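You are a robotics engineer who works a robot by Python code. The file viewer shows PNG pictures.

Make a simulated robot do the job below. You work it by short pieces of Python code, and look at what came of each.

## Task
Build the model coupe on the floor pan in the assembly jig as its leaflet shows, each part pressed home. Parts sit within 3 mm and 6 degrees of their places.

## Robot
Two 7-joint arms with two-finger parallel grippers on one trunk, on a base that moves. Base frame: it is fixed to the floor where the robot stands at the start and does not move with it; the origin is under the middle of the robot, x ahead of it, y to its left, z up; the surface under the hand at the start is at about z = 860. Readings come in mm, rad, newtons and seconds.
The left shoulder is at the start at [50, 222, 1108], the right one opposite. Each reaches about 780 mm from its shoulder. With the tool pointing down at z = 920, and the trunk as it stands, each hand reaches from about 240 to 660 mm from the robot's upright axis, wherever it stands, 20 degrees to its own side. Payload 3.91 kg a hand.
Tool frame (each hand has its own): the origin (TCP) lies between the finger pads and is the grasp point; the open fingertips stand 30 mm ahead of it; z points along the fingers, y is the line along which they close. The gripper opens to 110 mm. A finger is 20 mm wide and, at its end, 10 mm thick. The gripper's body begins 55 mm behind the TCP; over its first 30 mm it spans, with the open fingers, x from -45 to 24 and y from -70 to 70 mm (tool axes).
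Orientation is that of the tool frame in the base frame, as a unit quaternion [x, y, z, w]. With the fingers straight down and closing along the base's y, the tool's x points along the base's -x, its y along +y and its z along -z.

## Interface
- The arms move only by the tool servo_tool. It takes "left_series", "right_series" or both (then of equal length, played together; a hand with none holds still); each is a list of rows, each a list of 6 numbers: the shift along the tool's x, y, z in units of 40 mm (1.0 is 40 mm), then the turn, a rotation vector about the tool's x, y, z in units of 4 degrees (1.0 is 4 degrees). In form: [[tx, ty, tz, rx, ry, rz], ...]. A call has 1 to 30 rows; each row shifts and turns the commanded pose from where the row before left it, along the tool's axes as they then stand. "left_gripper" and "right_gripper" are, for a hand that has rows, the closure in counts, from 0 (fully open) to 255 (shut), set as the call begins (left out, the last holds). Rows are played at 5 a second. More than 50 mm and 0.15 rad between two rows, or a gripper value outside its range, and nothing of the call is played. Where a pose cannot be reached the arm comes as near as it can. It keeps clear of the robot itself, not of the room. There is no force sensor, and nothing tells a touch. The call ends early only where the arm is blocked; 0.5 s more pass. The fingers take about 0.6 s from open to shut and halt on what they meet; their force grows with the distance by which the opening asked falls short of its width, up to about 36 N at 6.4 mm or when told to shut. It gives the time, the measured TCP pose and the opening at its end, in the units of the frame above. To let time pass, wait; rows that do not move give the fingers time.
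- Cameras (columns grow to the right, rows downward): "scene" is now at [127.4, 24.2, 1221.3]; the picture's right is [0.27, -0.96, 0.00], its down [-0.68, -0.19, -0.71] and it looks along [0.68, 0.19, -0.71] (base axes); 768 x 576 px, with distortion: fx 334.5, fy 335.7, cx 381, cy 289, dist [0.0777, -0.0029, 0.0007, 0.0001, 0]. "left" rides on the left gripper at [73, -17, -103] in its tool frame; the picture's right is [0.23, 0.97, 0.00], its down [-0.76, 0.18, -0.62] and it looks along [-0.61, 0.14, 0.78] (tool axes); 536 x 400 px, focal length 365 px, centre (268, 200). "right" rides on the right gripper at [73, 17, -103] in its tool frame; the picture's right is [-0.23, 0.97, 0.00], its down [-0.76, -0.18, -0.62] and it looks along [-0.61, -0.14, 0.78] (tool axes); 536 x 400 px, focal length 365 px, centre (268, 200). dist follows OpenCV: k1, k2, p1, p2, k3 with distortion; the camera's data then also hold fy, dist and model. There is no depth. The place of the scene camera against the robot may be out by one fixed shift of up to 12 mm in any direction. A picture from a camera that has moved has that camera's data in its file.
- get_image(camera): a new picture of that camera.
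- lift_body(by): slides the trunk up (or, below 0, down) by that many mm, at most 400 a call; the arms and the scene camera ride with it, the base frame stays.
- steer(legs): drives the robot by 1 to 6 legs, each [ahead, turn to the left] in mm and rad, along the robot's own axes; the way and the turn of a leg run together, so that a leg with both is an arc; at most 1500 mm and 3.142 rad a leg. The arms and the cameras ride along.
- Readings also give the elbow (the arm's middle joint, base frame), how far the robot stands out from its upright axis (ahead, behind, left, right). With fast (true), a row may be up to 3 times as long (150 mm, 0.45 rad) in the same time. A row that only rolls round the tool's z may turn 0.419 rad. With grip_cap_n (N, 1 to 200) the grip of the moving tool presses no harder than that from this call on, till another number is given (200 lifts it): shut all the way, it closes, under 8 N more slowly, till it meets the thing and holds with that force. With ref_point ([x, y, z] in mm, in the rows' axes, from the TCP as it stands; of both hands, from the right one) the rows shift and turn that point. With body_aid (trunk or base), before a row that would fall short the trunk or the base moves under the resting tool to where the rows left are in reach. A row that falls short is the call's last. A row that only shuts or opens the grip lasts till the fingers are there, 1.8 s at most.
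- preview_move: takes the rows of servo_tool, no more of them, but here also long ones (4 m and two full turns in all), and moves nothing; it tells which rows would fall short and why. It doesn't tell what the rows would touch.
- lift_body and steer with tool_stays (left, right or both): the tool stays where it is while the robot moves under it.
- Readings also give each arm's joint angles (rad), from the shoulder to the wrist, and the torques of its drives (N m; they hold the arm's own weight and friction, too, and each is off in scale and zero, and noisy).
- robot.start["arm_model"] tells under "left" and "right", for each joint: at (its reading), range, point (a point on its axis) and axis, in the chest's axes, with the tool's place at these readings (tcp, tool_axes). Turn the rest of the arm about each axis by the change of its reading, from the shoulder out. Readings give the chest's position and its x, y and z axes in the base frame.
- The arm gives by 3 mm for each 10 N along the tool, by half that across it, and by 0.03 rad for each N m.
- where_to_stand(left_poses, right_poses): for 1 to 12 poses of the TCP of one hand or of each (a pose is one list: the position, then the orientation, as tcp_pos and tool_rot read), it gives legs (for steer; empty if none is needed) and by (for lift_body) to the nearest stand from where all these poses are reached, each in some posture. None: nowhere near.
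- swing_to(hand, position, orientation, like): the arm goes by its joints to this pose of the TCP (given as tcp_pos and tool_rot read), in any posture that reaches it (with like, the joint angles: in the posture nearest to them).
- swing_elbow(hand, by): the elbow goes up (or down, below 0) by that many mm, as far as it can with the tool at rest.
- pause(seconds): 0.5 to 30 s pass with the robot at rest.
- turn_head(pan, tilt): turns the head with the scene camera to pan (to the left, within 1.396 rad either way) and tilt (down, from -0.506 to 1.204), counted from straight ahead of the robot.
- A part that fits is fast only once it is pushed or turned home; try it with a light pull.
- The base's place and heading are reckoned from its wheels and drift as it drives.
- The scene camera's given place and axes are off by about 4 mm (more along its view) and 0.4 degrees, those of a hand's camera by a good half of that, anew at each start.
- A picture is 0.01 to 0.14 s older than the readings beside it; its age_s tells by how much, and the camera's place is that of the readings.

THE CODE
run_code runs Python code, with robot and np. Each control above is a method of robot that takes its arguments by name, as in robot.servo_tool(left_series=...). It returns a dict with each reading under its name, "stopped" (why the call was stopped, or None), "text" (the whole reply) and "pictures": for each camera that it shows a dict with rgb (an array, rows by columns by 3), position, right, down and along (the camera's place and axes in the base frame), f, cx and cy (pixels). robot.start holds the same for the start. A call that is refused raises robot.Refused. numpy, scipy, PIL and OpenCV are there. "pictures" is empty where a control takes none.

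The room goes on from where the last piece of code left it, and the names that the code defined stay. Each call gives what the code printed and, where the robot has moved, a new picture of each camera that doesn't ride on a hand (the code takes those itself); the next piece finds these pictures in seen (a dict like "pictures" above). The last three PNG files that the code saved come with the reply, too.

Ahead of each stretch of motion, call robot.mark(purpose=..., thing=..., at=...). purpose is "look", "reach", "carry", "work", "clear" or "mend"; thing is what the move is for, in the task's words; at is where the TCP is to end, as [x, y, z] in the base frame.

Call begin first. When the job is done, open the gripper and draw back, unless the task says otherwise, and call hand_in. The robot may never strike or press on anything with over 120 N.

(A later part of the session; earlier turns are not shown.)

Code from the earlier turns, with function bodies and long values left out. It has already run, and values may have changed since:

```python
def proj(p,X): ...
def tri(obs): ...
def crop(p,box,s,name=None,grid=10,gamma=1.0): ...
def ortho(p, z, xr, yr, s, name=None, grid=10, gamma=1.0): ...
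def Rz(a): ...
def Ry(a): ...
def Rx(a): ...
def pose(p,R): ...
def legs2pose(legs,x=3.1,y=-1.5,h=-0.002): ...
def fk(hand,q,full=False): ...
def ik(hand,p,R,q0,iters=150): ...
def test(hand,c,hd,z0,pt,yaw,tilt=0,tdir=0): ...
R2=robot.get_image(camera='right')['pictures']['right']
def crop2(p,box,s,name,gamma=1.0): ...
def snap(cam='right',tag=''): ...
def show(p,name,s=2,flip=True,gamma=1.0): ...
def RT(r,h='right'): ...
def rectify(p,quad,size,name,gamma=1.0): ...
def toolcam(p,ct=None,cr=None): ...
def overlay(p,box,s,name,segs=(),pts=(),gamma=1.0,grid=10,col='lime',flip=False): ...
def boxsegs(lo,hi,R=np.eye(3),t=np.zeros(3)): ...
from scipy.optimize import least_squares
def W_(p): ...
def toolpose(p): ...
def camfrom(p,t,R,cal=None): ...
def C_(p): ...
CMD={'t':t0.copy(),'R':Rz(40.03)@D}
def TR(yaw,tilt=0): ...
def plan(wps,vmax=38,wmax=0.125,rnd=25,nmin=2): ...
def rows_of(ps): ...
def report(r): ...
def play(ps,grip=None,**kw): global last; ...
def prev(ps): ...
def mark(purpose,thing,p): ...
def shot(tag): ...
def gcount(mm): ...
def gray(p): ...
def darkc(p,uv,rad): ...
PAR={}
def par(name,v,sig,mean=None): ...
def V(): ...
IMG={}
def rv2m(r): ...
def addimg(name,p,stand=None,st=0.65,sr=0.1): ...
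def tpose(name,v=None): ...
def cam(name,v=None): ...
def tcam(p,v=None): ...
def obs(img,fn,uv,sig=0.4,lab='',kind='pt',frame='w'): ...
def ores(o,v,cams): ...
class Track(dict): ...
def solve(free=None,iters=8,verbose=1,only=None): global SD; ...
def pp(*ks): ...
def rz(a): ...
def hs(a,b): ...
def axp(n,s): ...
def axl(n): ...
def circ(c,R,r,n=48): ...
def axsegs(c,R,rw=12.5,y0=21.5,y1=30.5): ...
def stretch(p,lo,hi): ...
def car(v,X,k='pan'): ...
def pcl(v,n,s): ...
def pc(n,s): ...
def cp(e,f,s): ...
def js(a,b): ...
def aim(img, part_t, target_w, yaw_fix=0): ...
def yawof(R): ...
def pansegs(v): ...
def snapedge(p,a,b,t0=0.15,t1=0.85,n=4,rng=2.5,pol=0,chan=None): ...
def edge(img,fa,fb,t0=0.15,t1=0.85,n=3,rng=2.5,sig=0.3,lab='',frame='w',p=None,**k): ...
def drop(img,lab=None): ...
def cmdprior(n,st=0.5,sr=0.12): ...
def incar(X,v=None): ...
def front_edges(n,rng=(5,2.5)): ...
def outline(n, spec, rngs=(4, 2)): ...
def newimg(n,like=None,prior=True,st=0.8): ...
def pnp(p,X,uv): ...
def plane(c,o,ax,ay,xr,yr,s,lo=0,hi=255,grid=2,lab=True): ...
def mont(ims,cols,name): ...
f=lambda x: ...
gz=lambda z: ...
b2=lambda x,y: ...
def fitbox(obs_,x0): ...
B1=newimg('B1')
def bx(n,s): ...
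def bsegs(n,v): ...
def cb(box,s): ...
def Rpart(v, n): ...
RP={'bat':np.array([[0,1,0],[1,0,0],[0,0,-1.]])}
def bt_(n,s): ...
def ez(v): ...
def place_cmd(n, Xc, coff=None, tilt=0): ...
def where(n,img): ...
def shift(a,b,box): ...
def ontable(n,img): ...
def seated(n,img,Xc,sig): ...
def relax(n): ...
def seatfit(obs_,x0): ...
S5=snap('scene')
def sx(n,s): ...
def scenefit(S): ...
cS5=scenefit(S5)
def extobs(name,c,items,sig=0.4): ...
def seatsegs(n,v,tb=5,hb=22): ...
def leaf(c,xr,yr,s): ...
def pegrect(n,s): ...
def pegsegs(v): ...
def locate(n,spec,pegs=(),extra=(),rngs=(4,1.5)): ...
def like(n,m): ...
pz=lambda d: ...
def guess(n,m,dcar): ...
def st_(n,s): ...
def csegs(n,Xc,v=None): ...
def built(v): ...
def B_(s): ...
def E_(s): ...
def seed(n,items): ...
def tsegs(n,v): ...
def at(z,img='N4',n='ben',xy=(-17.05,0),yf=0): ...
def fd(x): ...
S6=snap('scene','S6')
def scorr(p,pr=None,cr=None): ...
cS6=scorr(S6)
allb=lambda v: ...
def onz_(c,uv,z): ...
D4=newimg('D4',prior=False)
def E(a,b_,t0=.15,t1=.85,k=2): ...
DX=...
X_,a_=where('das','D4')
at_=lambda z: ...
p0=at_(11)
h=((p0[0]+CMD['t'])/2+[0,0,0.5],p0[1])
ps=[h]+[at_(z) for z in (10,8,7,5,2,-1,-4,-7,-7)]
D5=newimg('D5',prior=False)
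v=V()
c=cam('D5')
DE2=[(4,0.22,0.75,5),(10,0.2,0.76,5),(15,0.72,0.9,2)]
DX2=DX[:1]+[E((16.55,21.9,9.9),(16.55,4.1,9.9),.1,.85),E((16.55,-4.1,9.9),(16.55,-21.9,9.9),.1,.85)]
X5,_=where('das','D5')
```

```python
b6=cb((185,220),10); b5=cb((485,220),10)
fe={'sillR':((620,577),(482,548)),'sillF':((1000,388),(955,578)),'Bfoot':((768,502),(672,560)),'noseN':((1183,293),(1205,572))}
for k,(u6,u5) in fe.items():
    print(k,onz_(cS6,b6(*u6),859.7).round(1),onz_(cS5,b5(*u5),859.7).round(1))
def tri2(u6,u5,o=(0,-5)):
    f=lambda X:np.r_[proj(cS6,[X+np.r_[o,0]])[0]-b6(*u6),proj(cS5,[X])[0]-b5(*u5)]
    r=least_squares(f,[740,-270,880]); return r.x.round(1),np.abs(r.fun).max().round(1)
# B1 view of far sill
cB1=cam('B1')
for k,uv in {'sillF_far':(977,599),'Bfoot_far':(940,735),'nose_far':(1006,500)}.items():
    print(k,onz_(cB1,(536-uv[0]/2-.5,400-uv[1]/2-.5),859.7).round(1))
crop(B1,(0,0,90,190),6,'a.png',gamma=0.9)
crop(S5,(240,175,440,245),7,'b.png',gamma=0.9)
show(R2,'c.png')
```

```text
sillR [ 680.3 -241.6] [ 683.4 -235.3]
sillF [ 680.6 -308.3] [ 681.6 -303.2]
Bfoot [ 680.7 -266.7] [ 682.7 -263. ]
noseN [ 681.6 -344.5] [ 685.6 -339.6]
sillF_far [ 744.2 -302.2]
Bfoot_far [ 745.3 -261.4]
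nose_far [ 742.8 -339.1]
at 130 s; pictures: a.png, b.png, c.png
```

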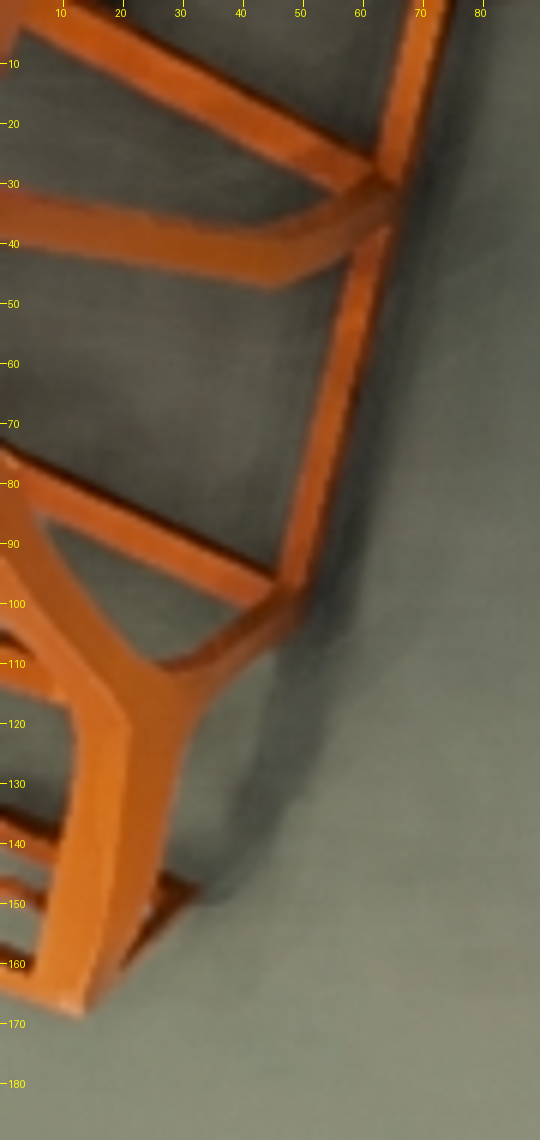

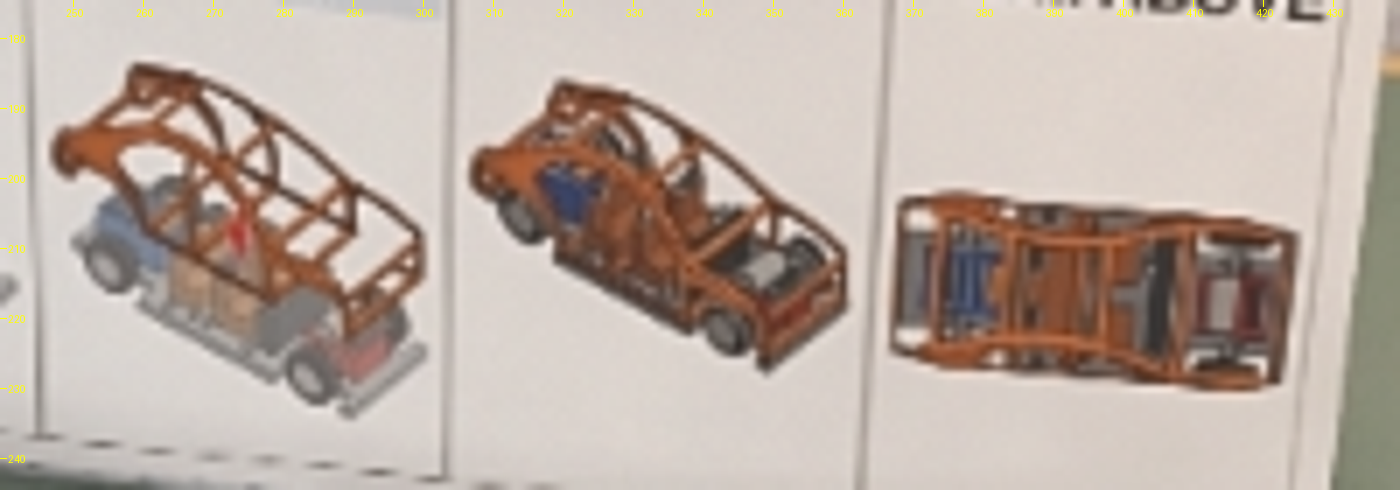

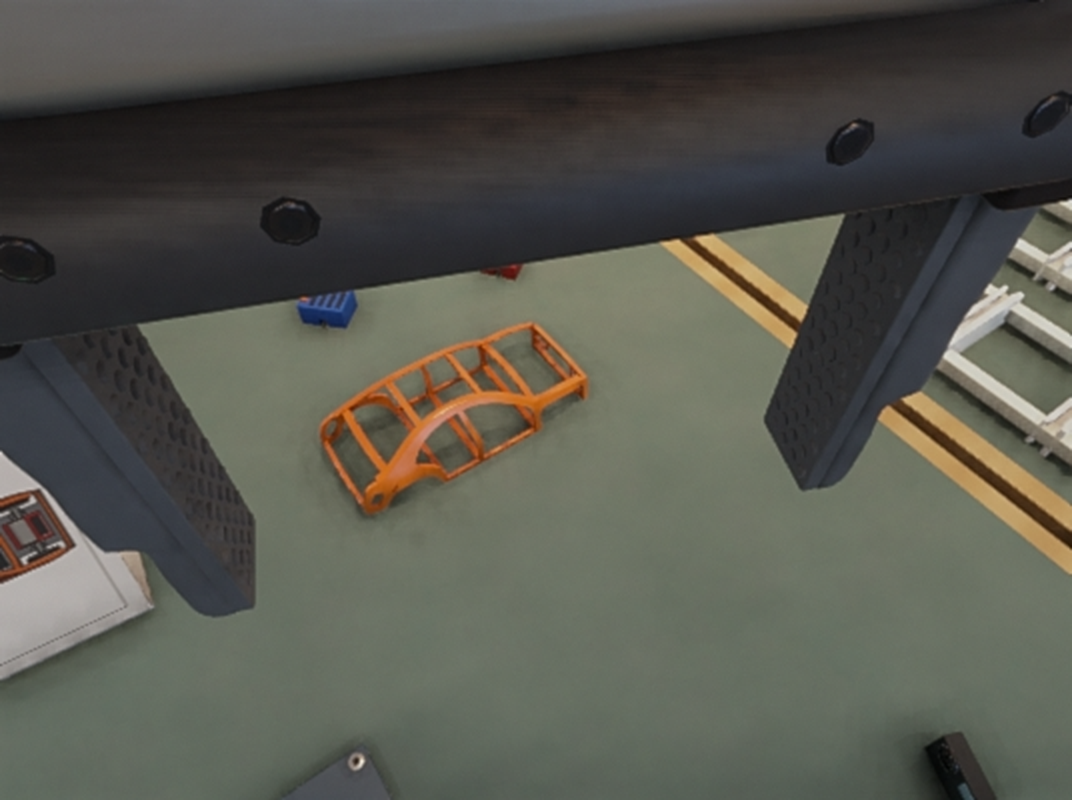

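```python
hov=np.array([712.3,-263.0,945.]); Rh=TR(-90.5)
mark('clear','dash',at_(40)[0])
play([at_(1.8),at_(0.5)])
p0=(CMD['t'].copy(),CMD['R'])
ps=[p0,p0]+plan([(CMD['t']+[0,0,34],CMD['R']),(CMD['t']+[30,-35,46],CMD['R']),(hov+[-25,25,12],Rh),(hov,Rh)],vmax=38,rnd=14)
for p_,R_ in ps: print(p_.round(0),end=' ')
rr=prev(ps)
if 'every row is in reach' in rr['text']:
    mark('reach','body',hov-[0,0,50])
    play(ps,grip=gcount(88))
    P1=newimg('P1'); S7=snap('scene','S7')
    show(P1,'a.png')
    crop(S7,(0,340,260,576),5,'b.png',gamma=0.8)
```

```text
cmd [523.64 -56.18 919.58] meas-cmd [ 1.48 -2.22  3.02] rot err deg [ 0.32 -0.06 -0.74] gap 42.8 stopped None clock 131.0
  q [1.504, 0.127, -1.496, 1.688, -1.63, 1.639, -0.134] tau [7.92, -0.37, 7.23, 1.4, -0.48, -0.39, -0.17] elbow [ 467. -339. 1094.] chest z 1111.2
[524. -56. 920.] [524. -56. 920.] [524. -56. 930.] [528. -62. 954.] [550. -87. 964.] [ 572. -112.  964.] [ 595. -137.  963.] [ 618. -162.  961.] [ 641. -188.  960.] [ 664. -213.  958.] [ 687. -238.  956.] [ 705. -256.  948.] [ 712. -263.  945.] 13 rows: every row is in reach
cmd [ 712.3 -263.   945. ] meas-cmd [-0.88 -4.01 -0.1 ] rot err deg [ 0.19 -0.29 -0.29] gap 87.7 stopped None clock 134.5
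  q [1.567, 0.304, -1.461, 0.944, -1.637, 1.653, -1.044] tau [11.67, 0.44, 6.21, 2.01, -0.25, -0.16, -0.09] elbow [ 455. -389. 1112.] chest z 1111.1
at 134 s; pictures: scene, a.png, b.png
```

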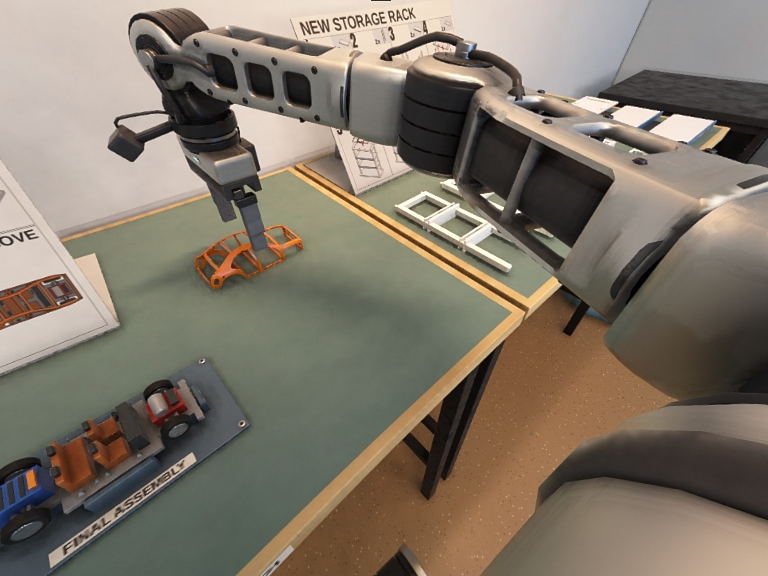

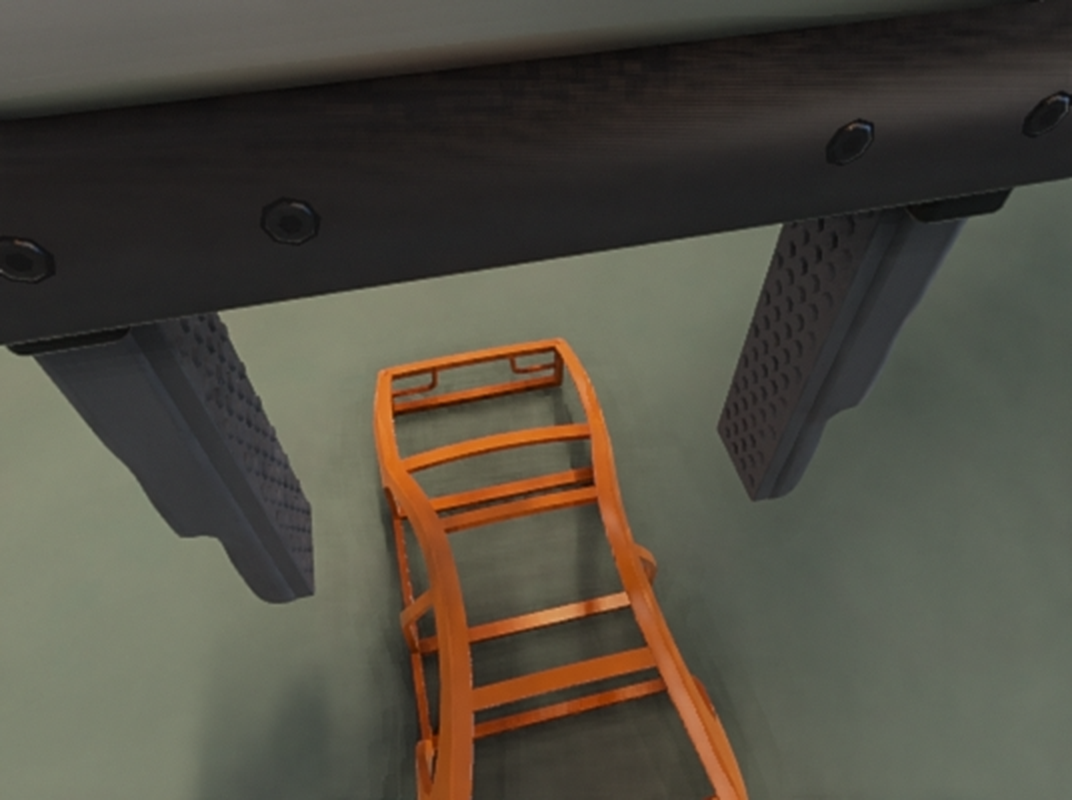

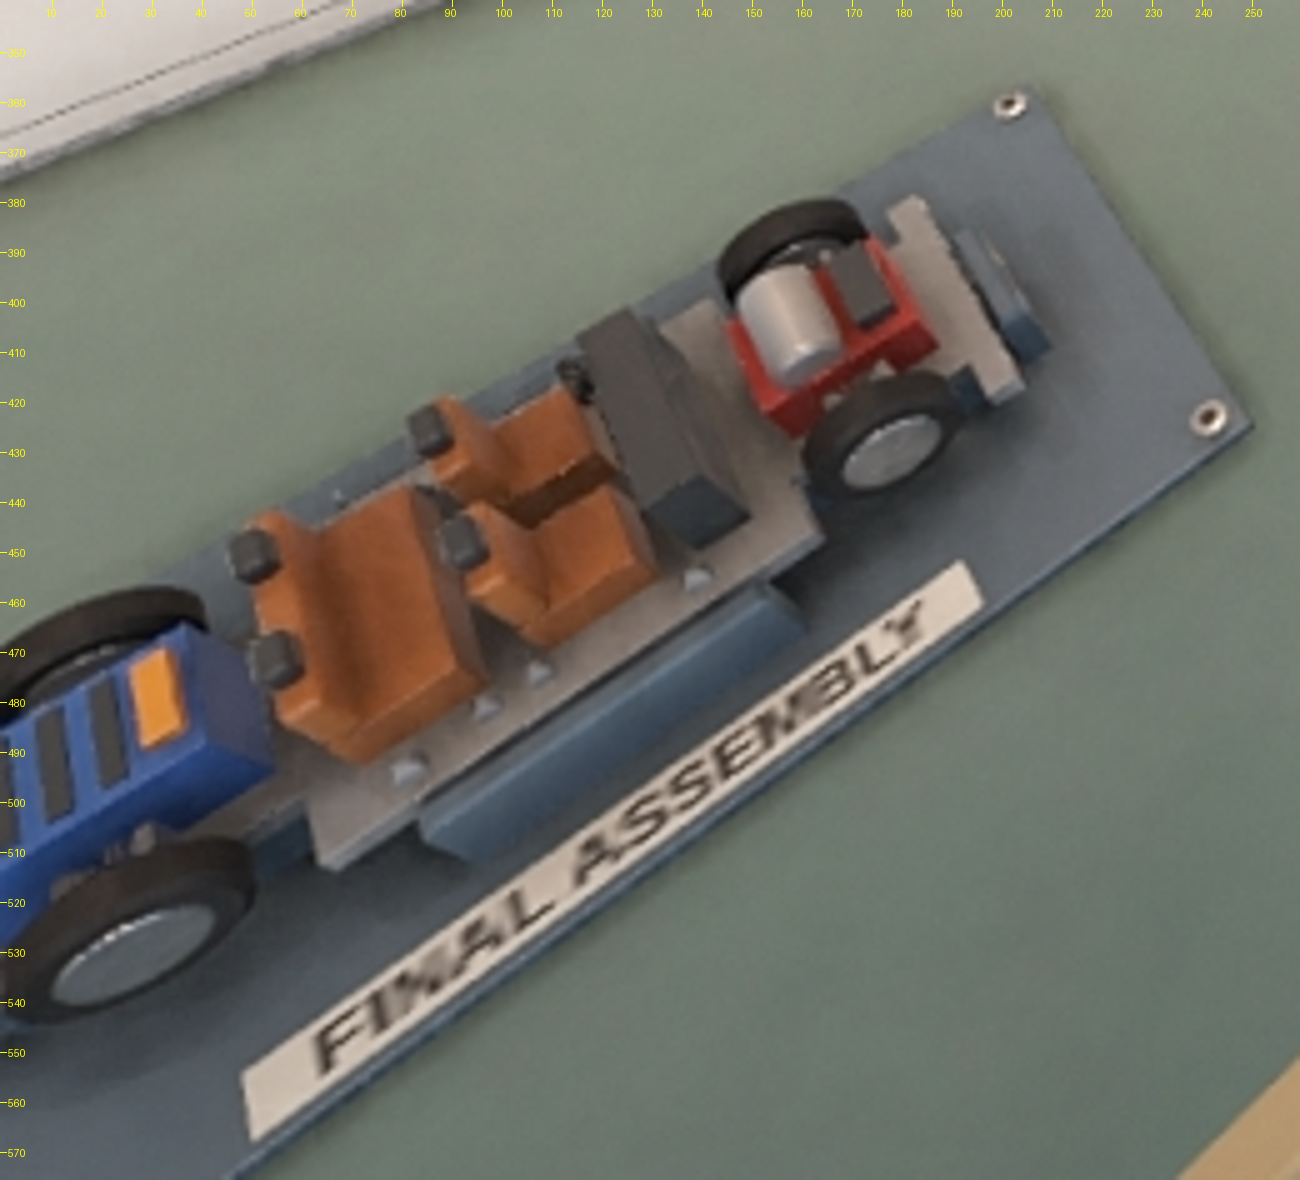

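```python
drop('P1')
# pose from the commanded pose and the reading
PAR['i_P1'][0][:3]=(CMD['t']+[0.8,-1.8,-0.3]-IMG['P1']['t'])*0.6
c=cam('P1'); print(tpose('P1')[0]-CMD['t'],yawof(tpose('P1')[1]))
crop(P1,(160,0,360,130),7,'a.png',gamma=0.9)
crop(P1,(190,110,360,240),7,'b.png',gamma=0.9)
plane(c,[712.5,-269,859.7+2.5],[0,-1,0],[1,0,0],(-60,85),(-42,42),9,grid=5).save('c.png')
```

```text
[ 1.15696327 -2.11796728 -0.71674022] -90.81783010399833
at 134 s; pictures: a.png, b.png, c.png
```

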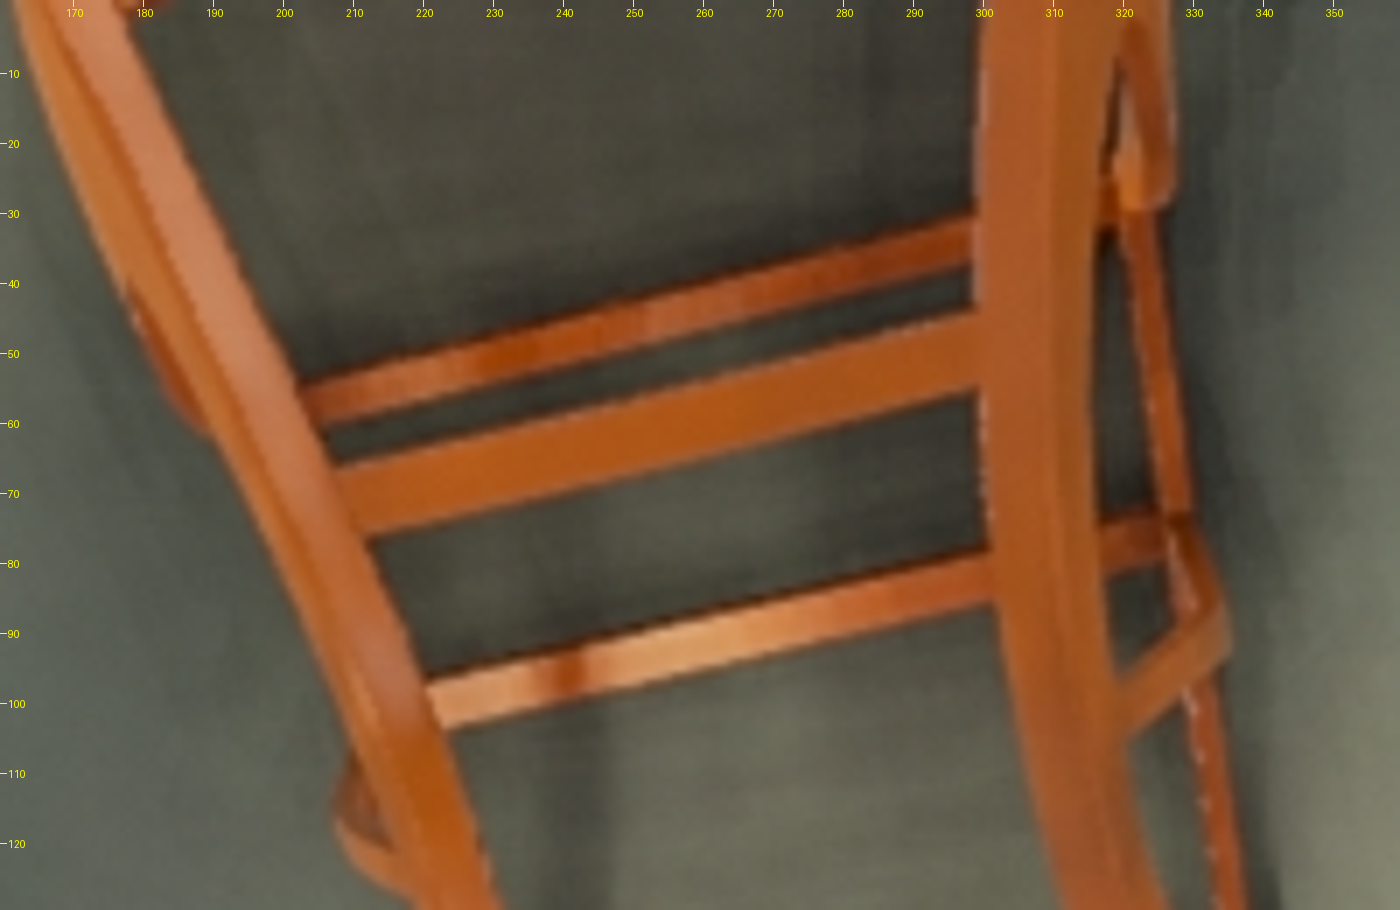

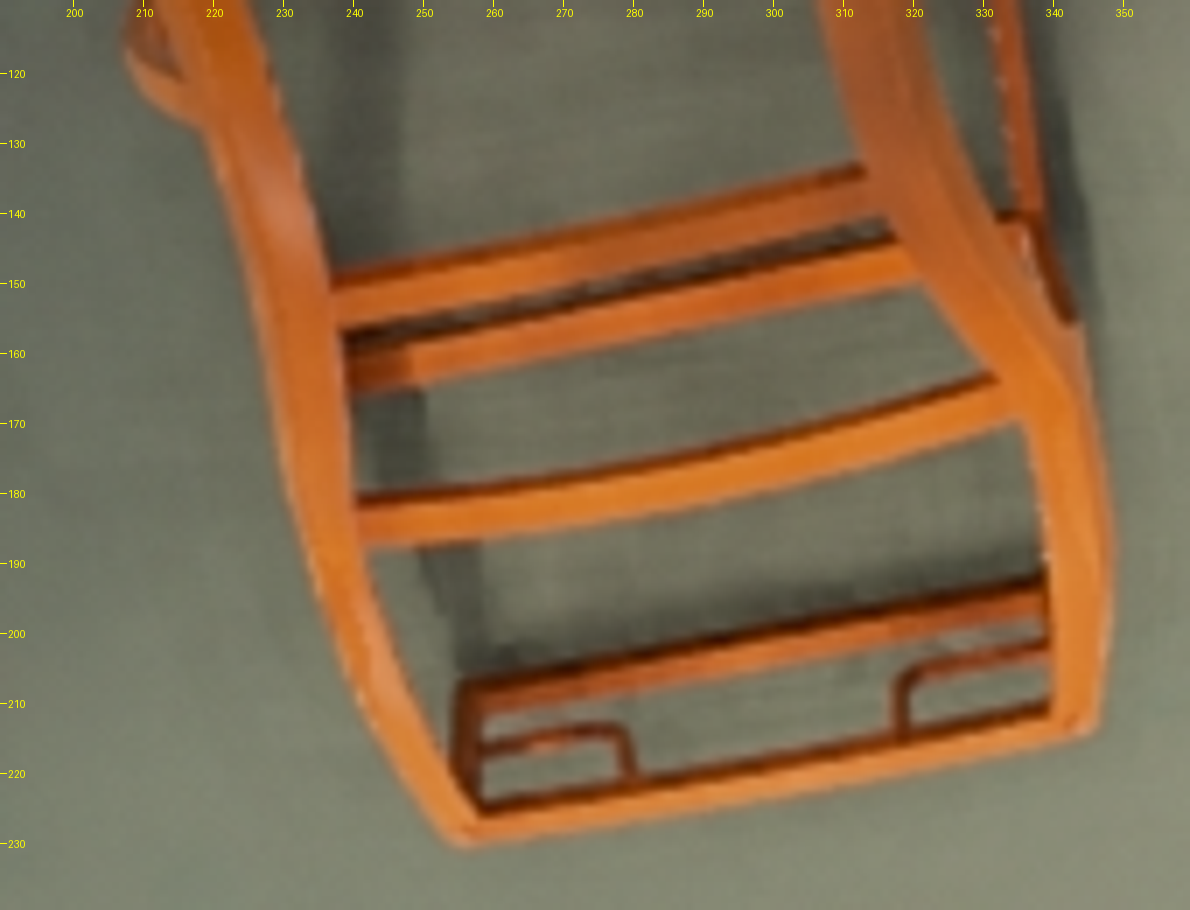

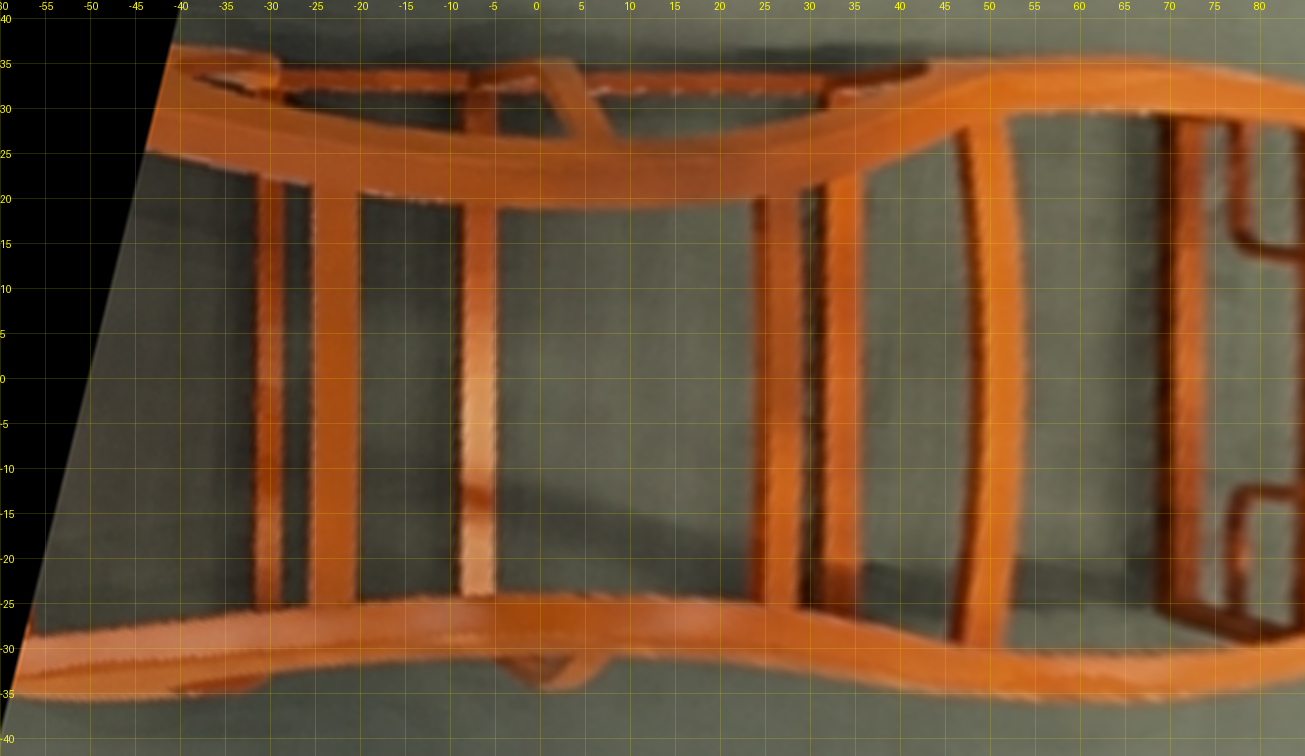

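```python
t,R=tpose('P1')
tg,Rg=aim('P1',[0,0,35.6],[714.7,-262.8,859.73],-90.5-yawof(R))
print(tg,yawof(Rg))
mark('reach','body',tg)
play(plan([(tg+[0,0,25],Rg),(tg,Rg)],vmax=22,rnd=12),grip=gcount(80))
P2=newimg('P2',prior=False,like='P1')
c=cam('P2')
show(P2,'a.png')
plane(c,[712.5,-269,859.7+2.5],[0,-1,0],[1,0,0],(-60,85),(-42,42),9,grid=5).save('c.png')
```

```text
[ 713.48215018 -260.78728684  896.04653256] -90.18216989600167
cmd [ 713.48 -260.79  896.05] meas-cmd [-0.44 -4.07  1.35] rot err deg [ 0.13 -0.19 -0.61] gap 79.6 stopped None clock 135.7
  q [1.489, 0.295, -1.487, 0.935, -1.669, 1.567, -1.044] tau [11.85, 0.01, 6.28, 1.65, -0.23, -0.14, -0.22] elbow [ 449. -389. 1089.] chest z 1111.1
at 136 s; pictures: scene, a.png, c.png
```

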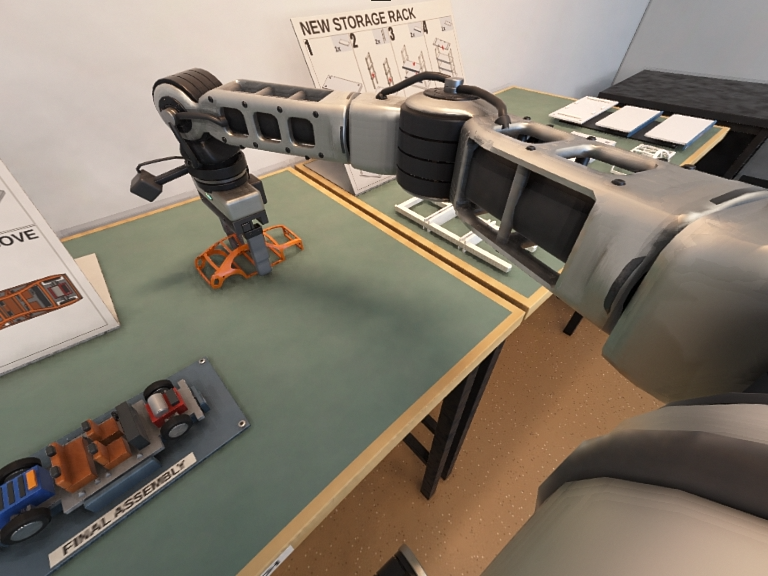

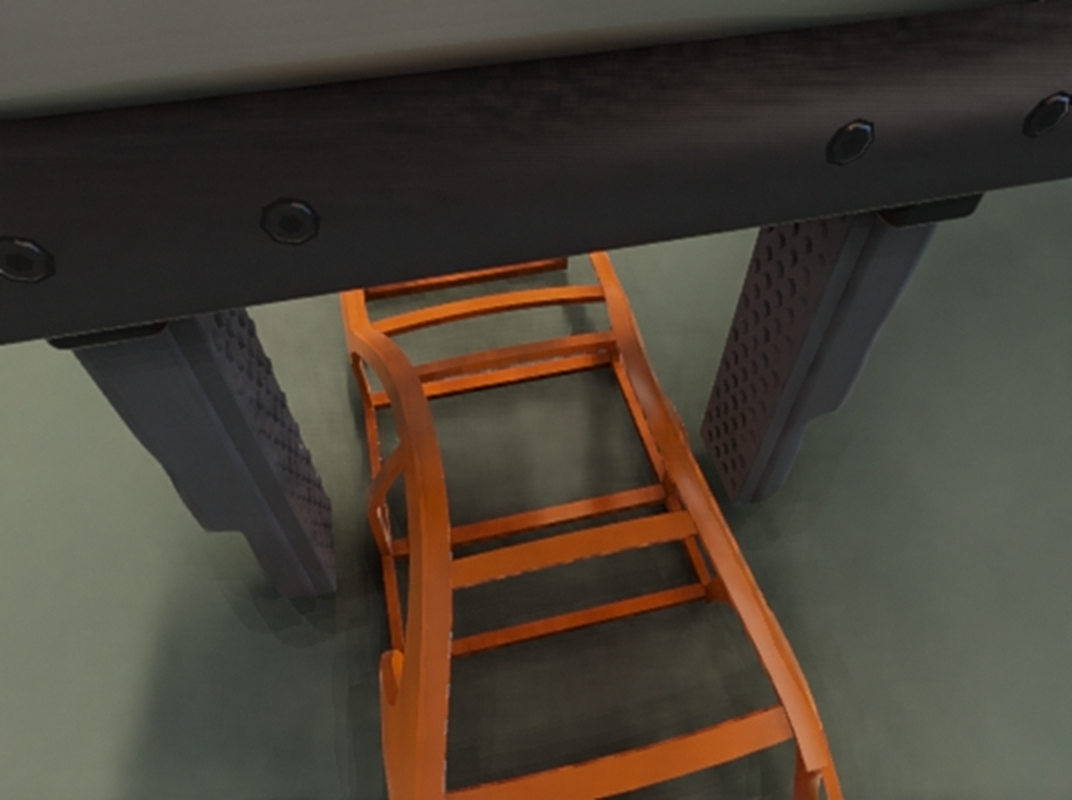

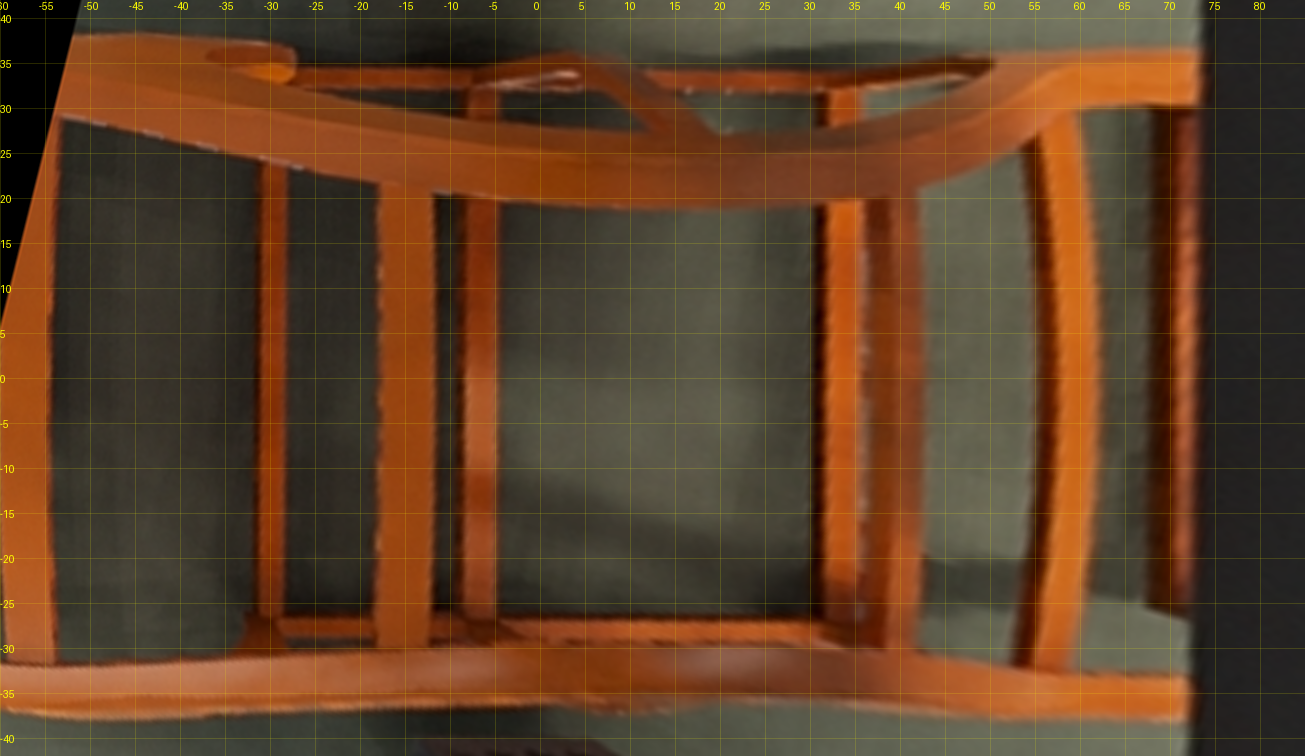

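```python
play([(CMD['t'].copy(),CMD['R'])],grip=255)
P3=shot('P3'); print(P3['gap'])
addimg('P3',P3); IMG['P3']['t']=IMG['P2']['t'].copy(); IMG['P3']['R']=IMG['P2']['R'].copy(); PAR['i_P3'][0][:]=PAR['i_P2'][0]
c=cam('P3')
crop(P3,(160,50,380,180),6,'a.png',gamma=0.8)
crop(P3,(180,150,380,280),6,'b.png',gamma=0.8)
plane(c,[712.5,-269,859.7+2.5],[0,-1,0],[1,0,0],(-60,85),(-42,42),9,grid=5).save('c.png')
```

```text
cmd [ 713.48 -260.79  896.05] meas-cmd [-0.5  -4.48  1.25] rot err deg [ 0.1  -0.35 -0.61] gap 61.8 stopped None clock 136.7
  q [1.489, 0.295, -1.487, 0.935, -1.669, 1.567, -1.045] tau [11.52, -0.05, 6.37, 2.12, -0.18, -0.09, -0.23] elbow [ 449. -389. 1089.] chest z 1111.1
61.8
at 137 s; pictures: scene, a.png, b.png, c.png
```

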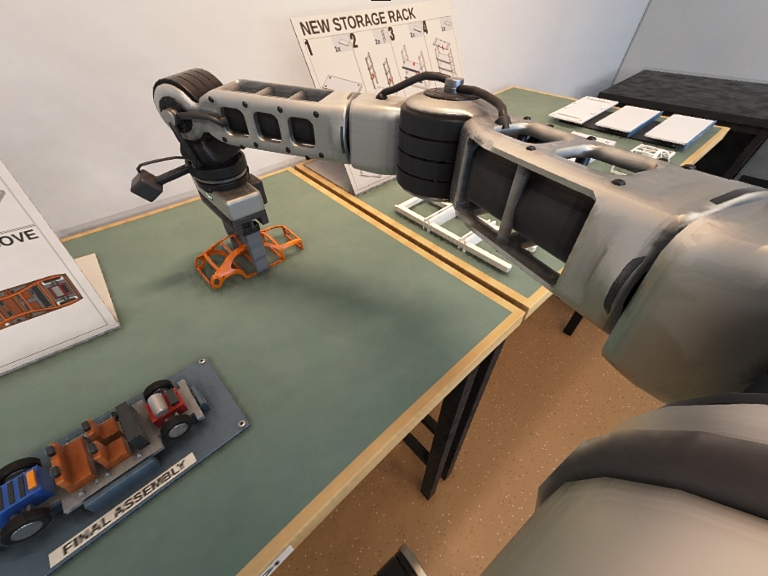

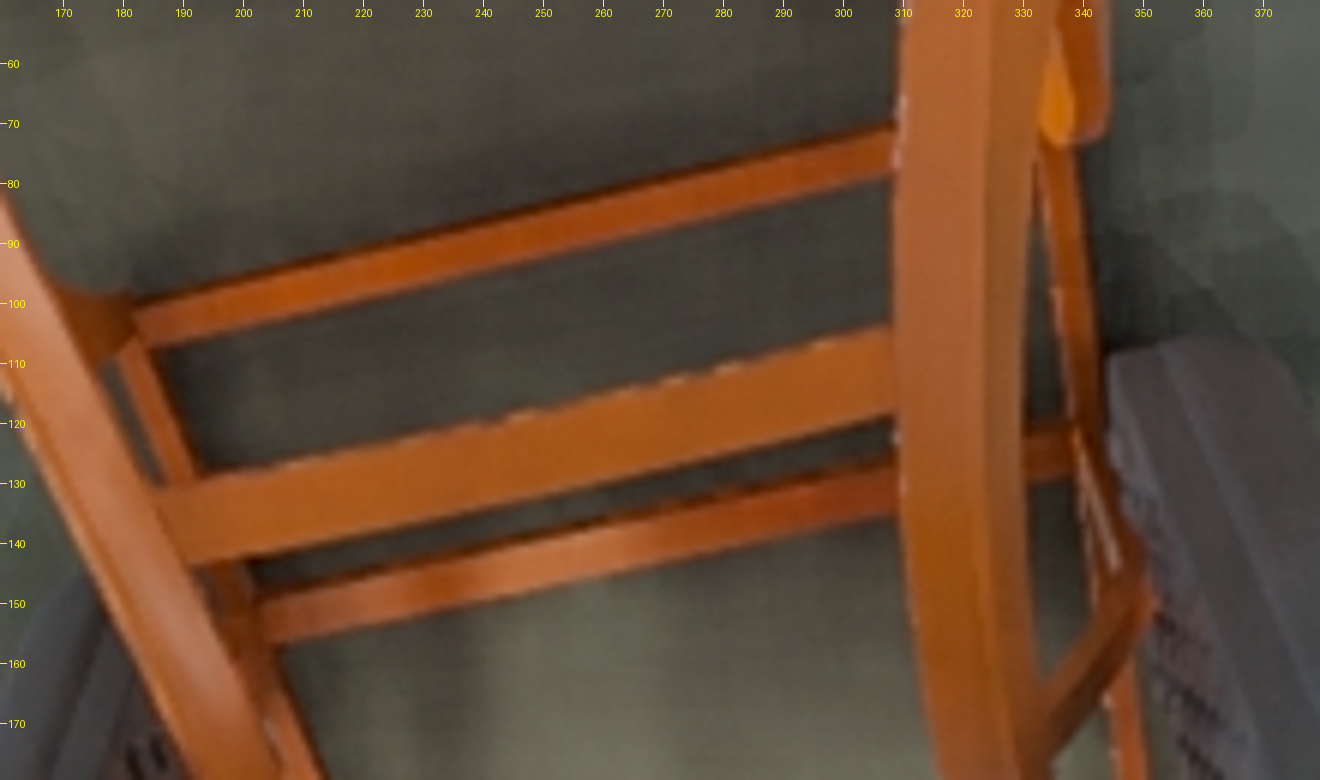

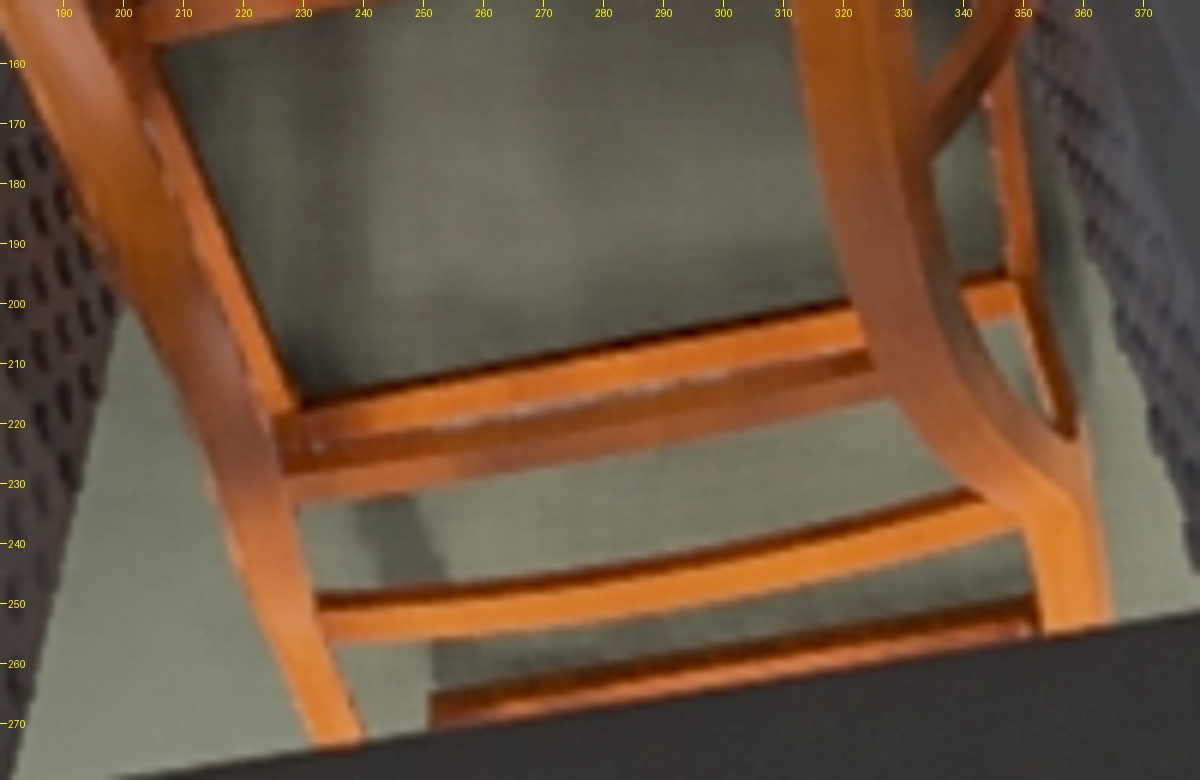

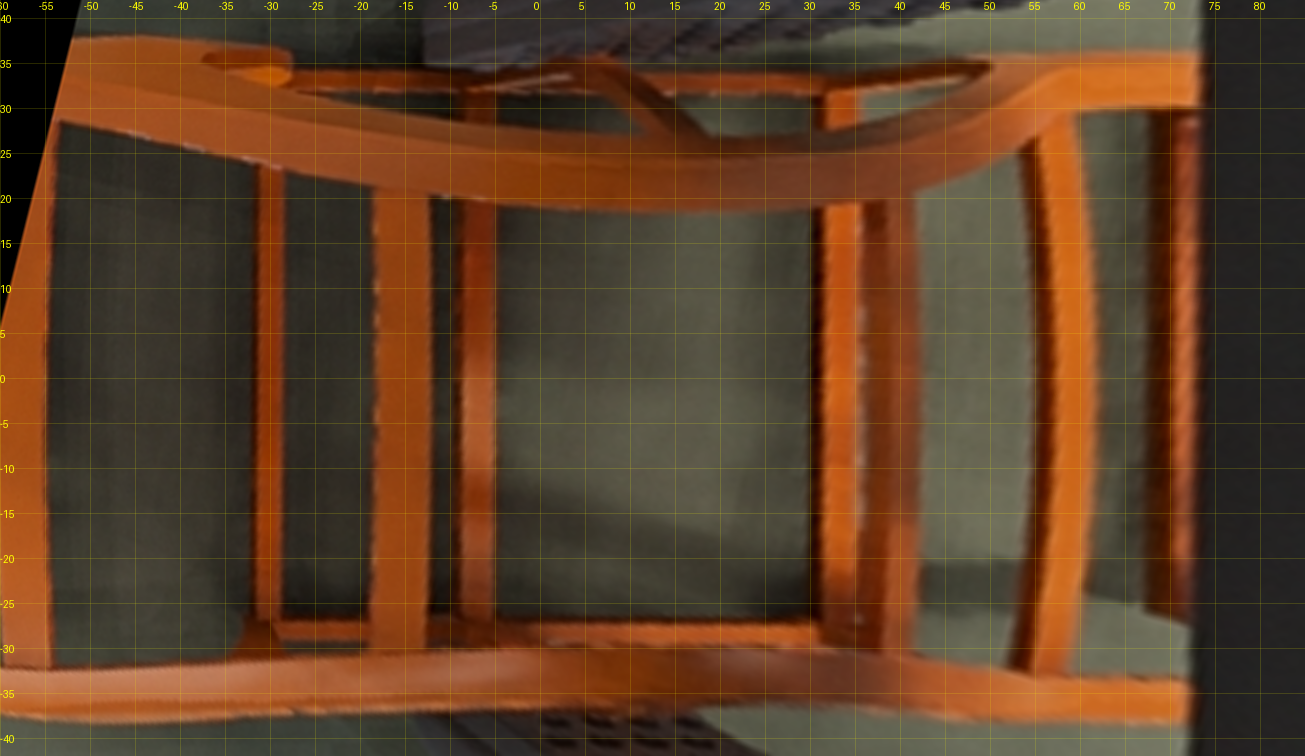

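```python
# bg: hc, Xr0, Xr1, wB, Xf0, Xf1, Xn0, hn, Yo, Yi ; br: roof bar X0,X1,Z0,Z1
par('bg',[2.3,-30.3,-27.4,1.8,33.3,37.1,71.6,3.5,31.75,29.6],[0.5,2,2,0.5,2,2,2,1,1,1])
par('br',[-35.5,-31,40,41],[5,5,5,5])
par('bod',[715.05,-268.0,-90.5],[5,5,3])
RP['bod']=TR(0).T
par('bodT',[-5.45+0.3,0,35.6,0,0,0],[3,1.5,2,0.7,0.7,1.5])
XB=-5.45
def bl(name,v):
    hc,Xr0,Xr1,wB,Xf0,Xf1,Xn0,hn,Yo,Yi=v['bg']; a=v['br']
    cx=lambda X,Z:((X,-30,Z),(X,30,Z))
    sx=lambda Y:((-28,Y,hc),(33,Y,hc))
    return np.array({'r0':cx(Xr0,hc),'r1':cx(Xr1,hc),'b0':cx(XB-wB,hc),'b1':cx(XB+wB,hc),'f0':cx(Xf0,hc),'f1':cx(Xf1,hc),'n0':cx(Xn0,hn),'nb':cx(Xn0,0),'fb':cx(Xf0,0),
      'Lo':sx(Yo),'Li':sx(Yi),'Ro':sx(-Yo),'Ri':sx(-Yi),'t0':cx(a[0],a[2]),'t1':cx(a[1],a[3])}[name],float)
def bw(name,i): return lambda v: np.array([v['bod'][0],v['bod'][1],v['zt'][0]])+rz(v['bod'][2])@bl(name,v)[i]
def btl(name,i,k='bod'): return lambda v: v[k+'T'][:3]+Rpart(v,k)@bl(name,v)[i]
BL_=['r0','r1','b0','b1','f0','f1','n0','Lo','Li','Ro','Ri','t0','t1']
v=V()
# first guess for the roof bar from the two views
def tri_(p1,p2,u1,u2):
    r=least_squares(lambda X:np.r_[proj(p1,[X])[0]-u1,proj(p2,[X])[0]-u2],[714,-240,900]); return r.x
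for k,(xa,xb) in {'t0':(-25.5,-17.9),'t1':(-20.3,-11.7)}.items():
    c1,c2=cam('P1'),cam('P2')
    A=np.array([714,-269-xa,862.2]);B=np.array([714,-269-xb,862.2])
    f=lambda s:(c1['position']+s[0]*(A-c1['position'])-c2['position']-s[1]*(B-c2['position']))[1:]
    s=least_squares(f,[.8,.8]).x; X=c1['position']+s[0]*(A-c1['position']); print(k,-(X[1]+268.0),X[2]-859.7)
    PAR['br'][0][[0,2] if k=='t0' else [1,3]]=[-(X[1]+268.0),X[2]-859.7]
PAR['br'][1][:]=PAR['br'][0]
v=V()
bsw=lambda v:[np.array([bw(n,0)(v),bw(n,1)(v)]) for n in BL_]
bst=lambda v,k='bod':[np.array([btl(n,0,k)(v),btl(n,1,k)(v)]) for n in BL_]
overlay(cam('P1'),(180,15,360,220),5,'a.png',bsw(v),gamma=0.8)
overlay(cam('P2'),(160,55,380,275),5,'b.png',bsw(v),gamma=0.8)
```

```text
t0 -36.9386521296704 46.07740284798069
t1 -33.35608728708846 47.33201196215282
at 137 s; pictures: a.png, b.png
```

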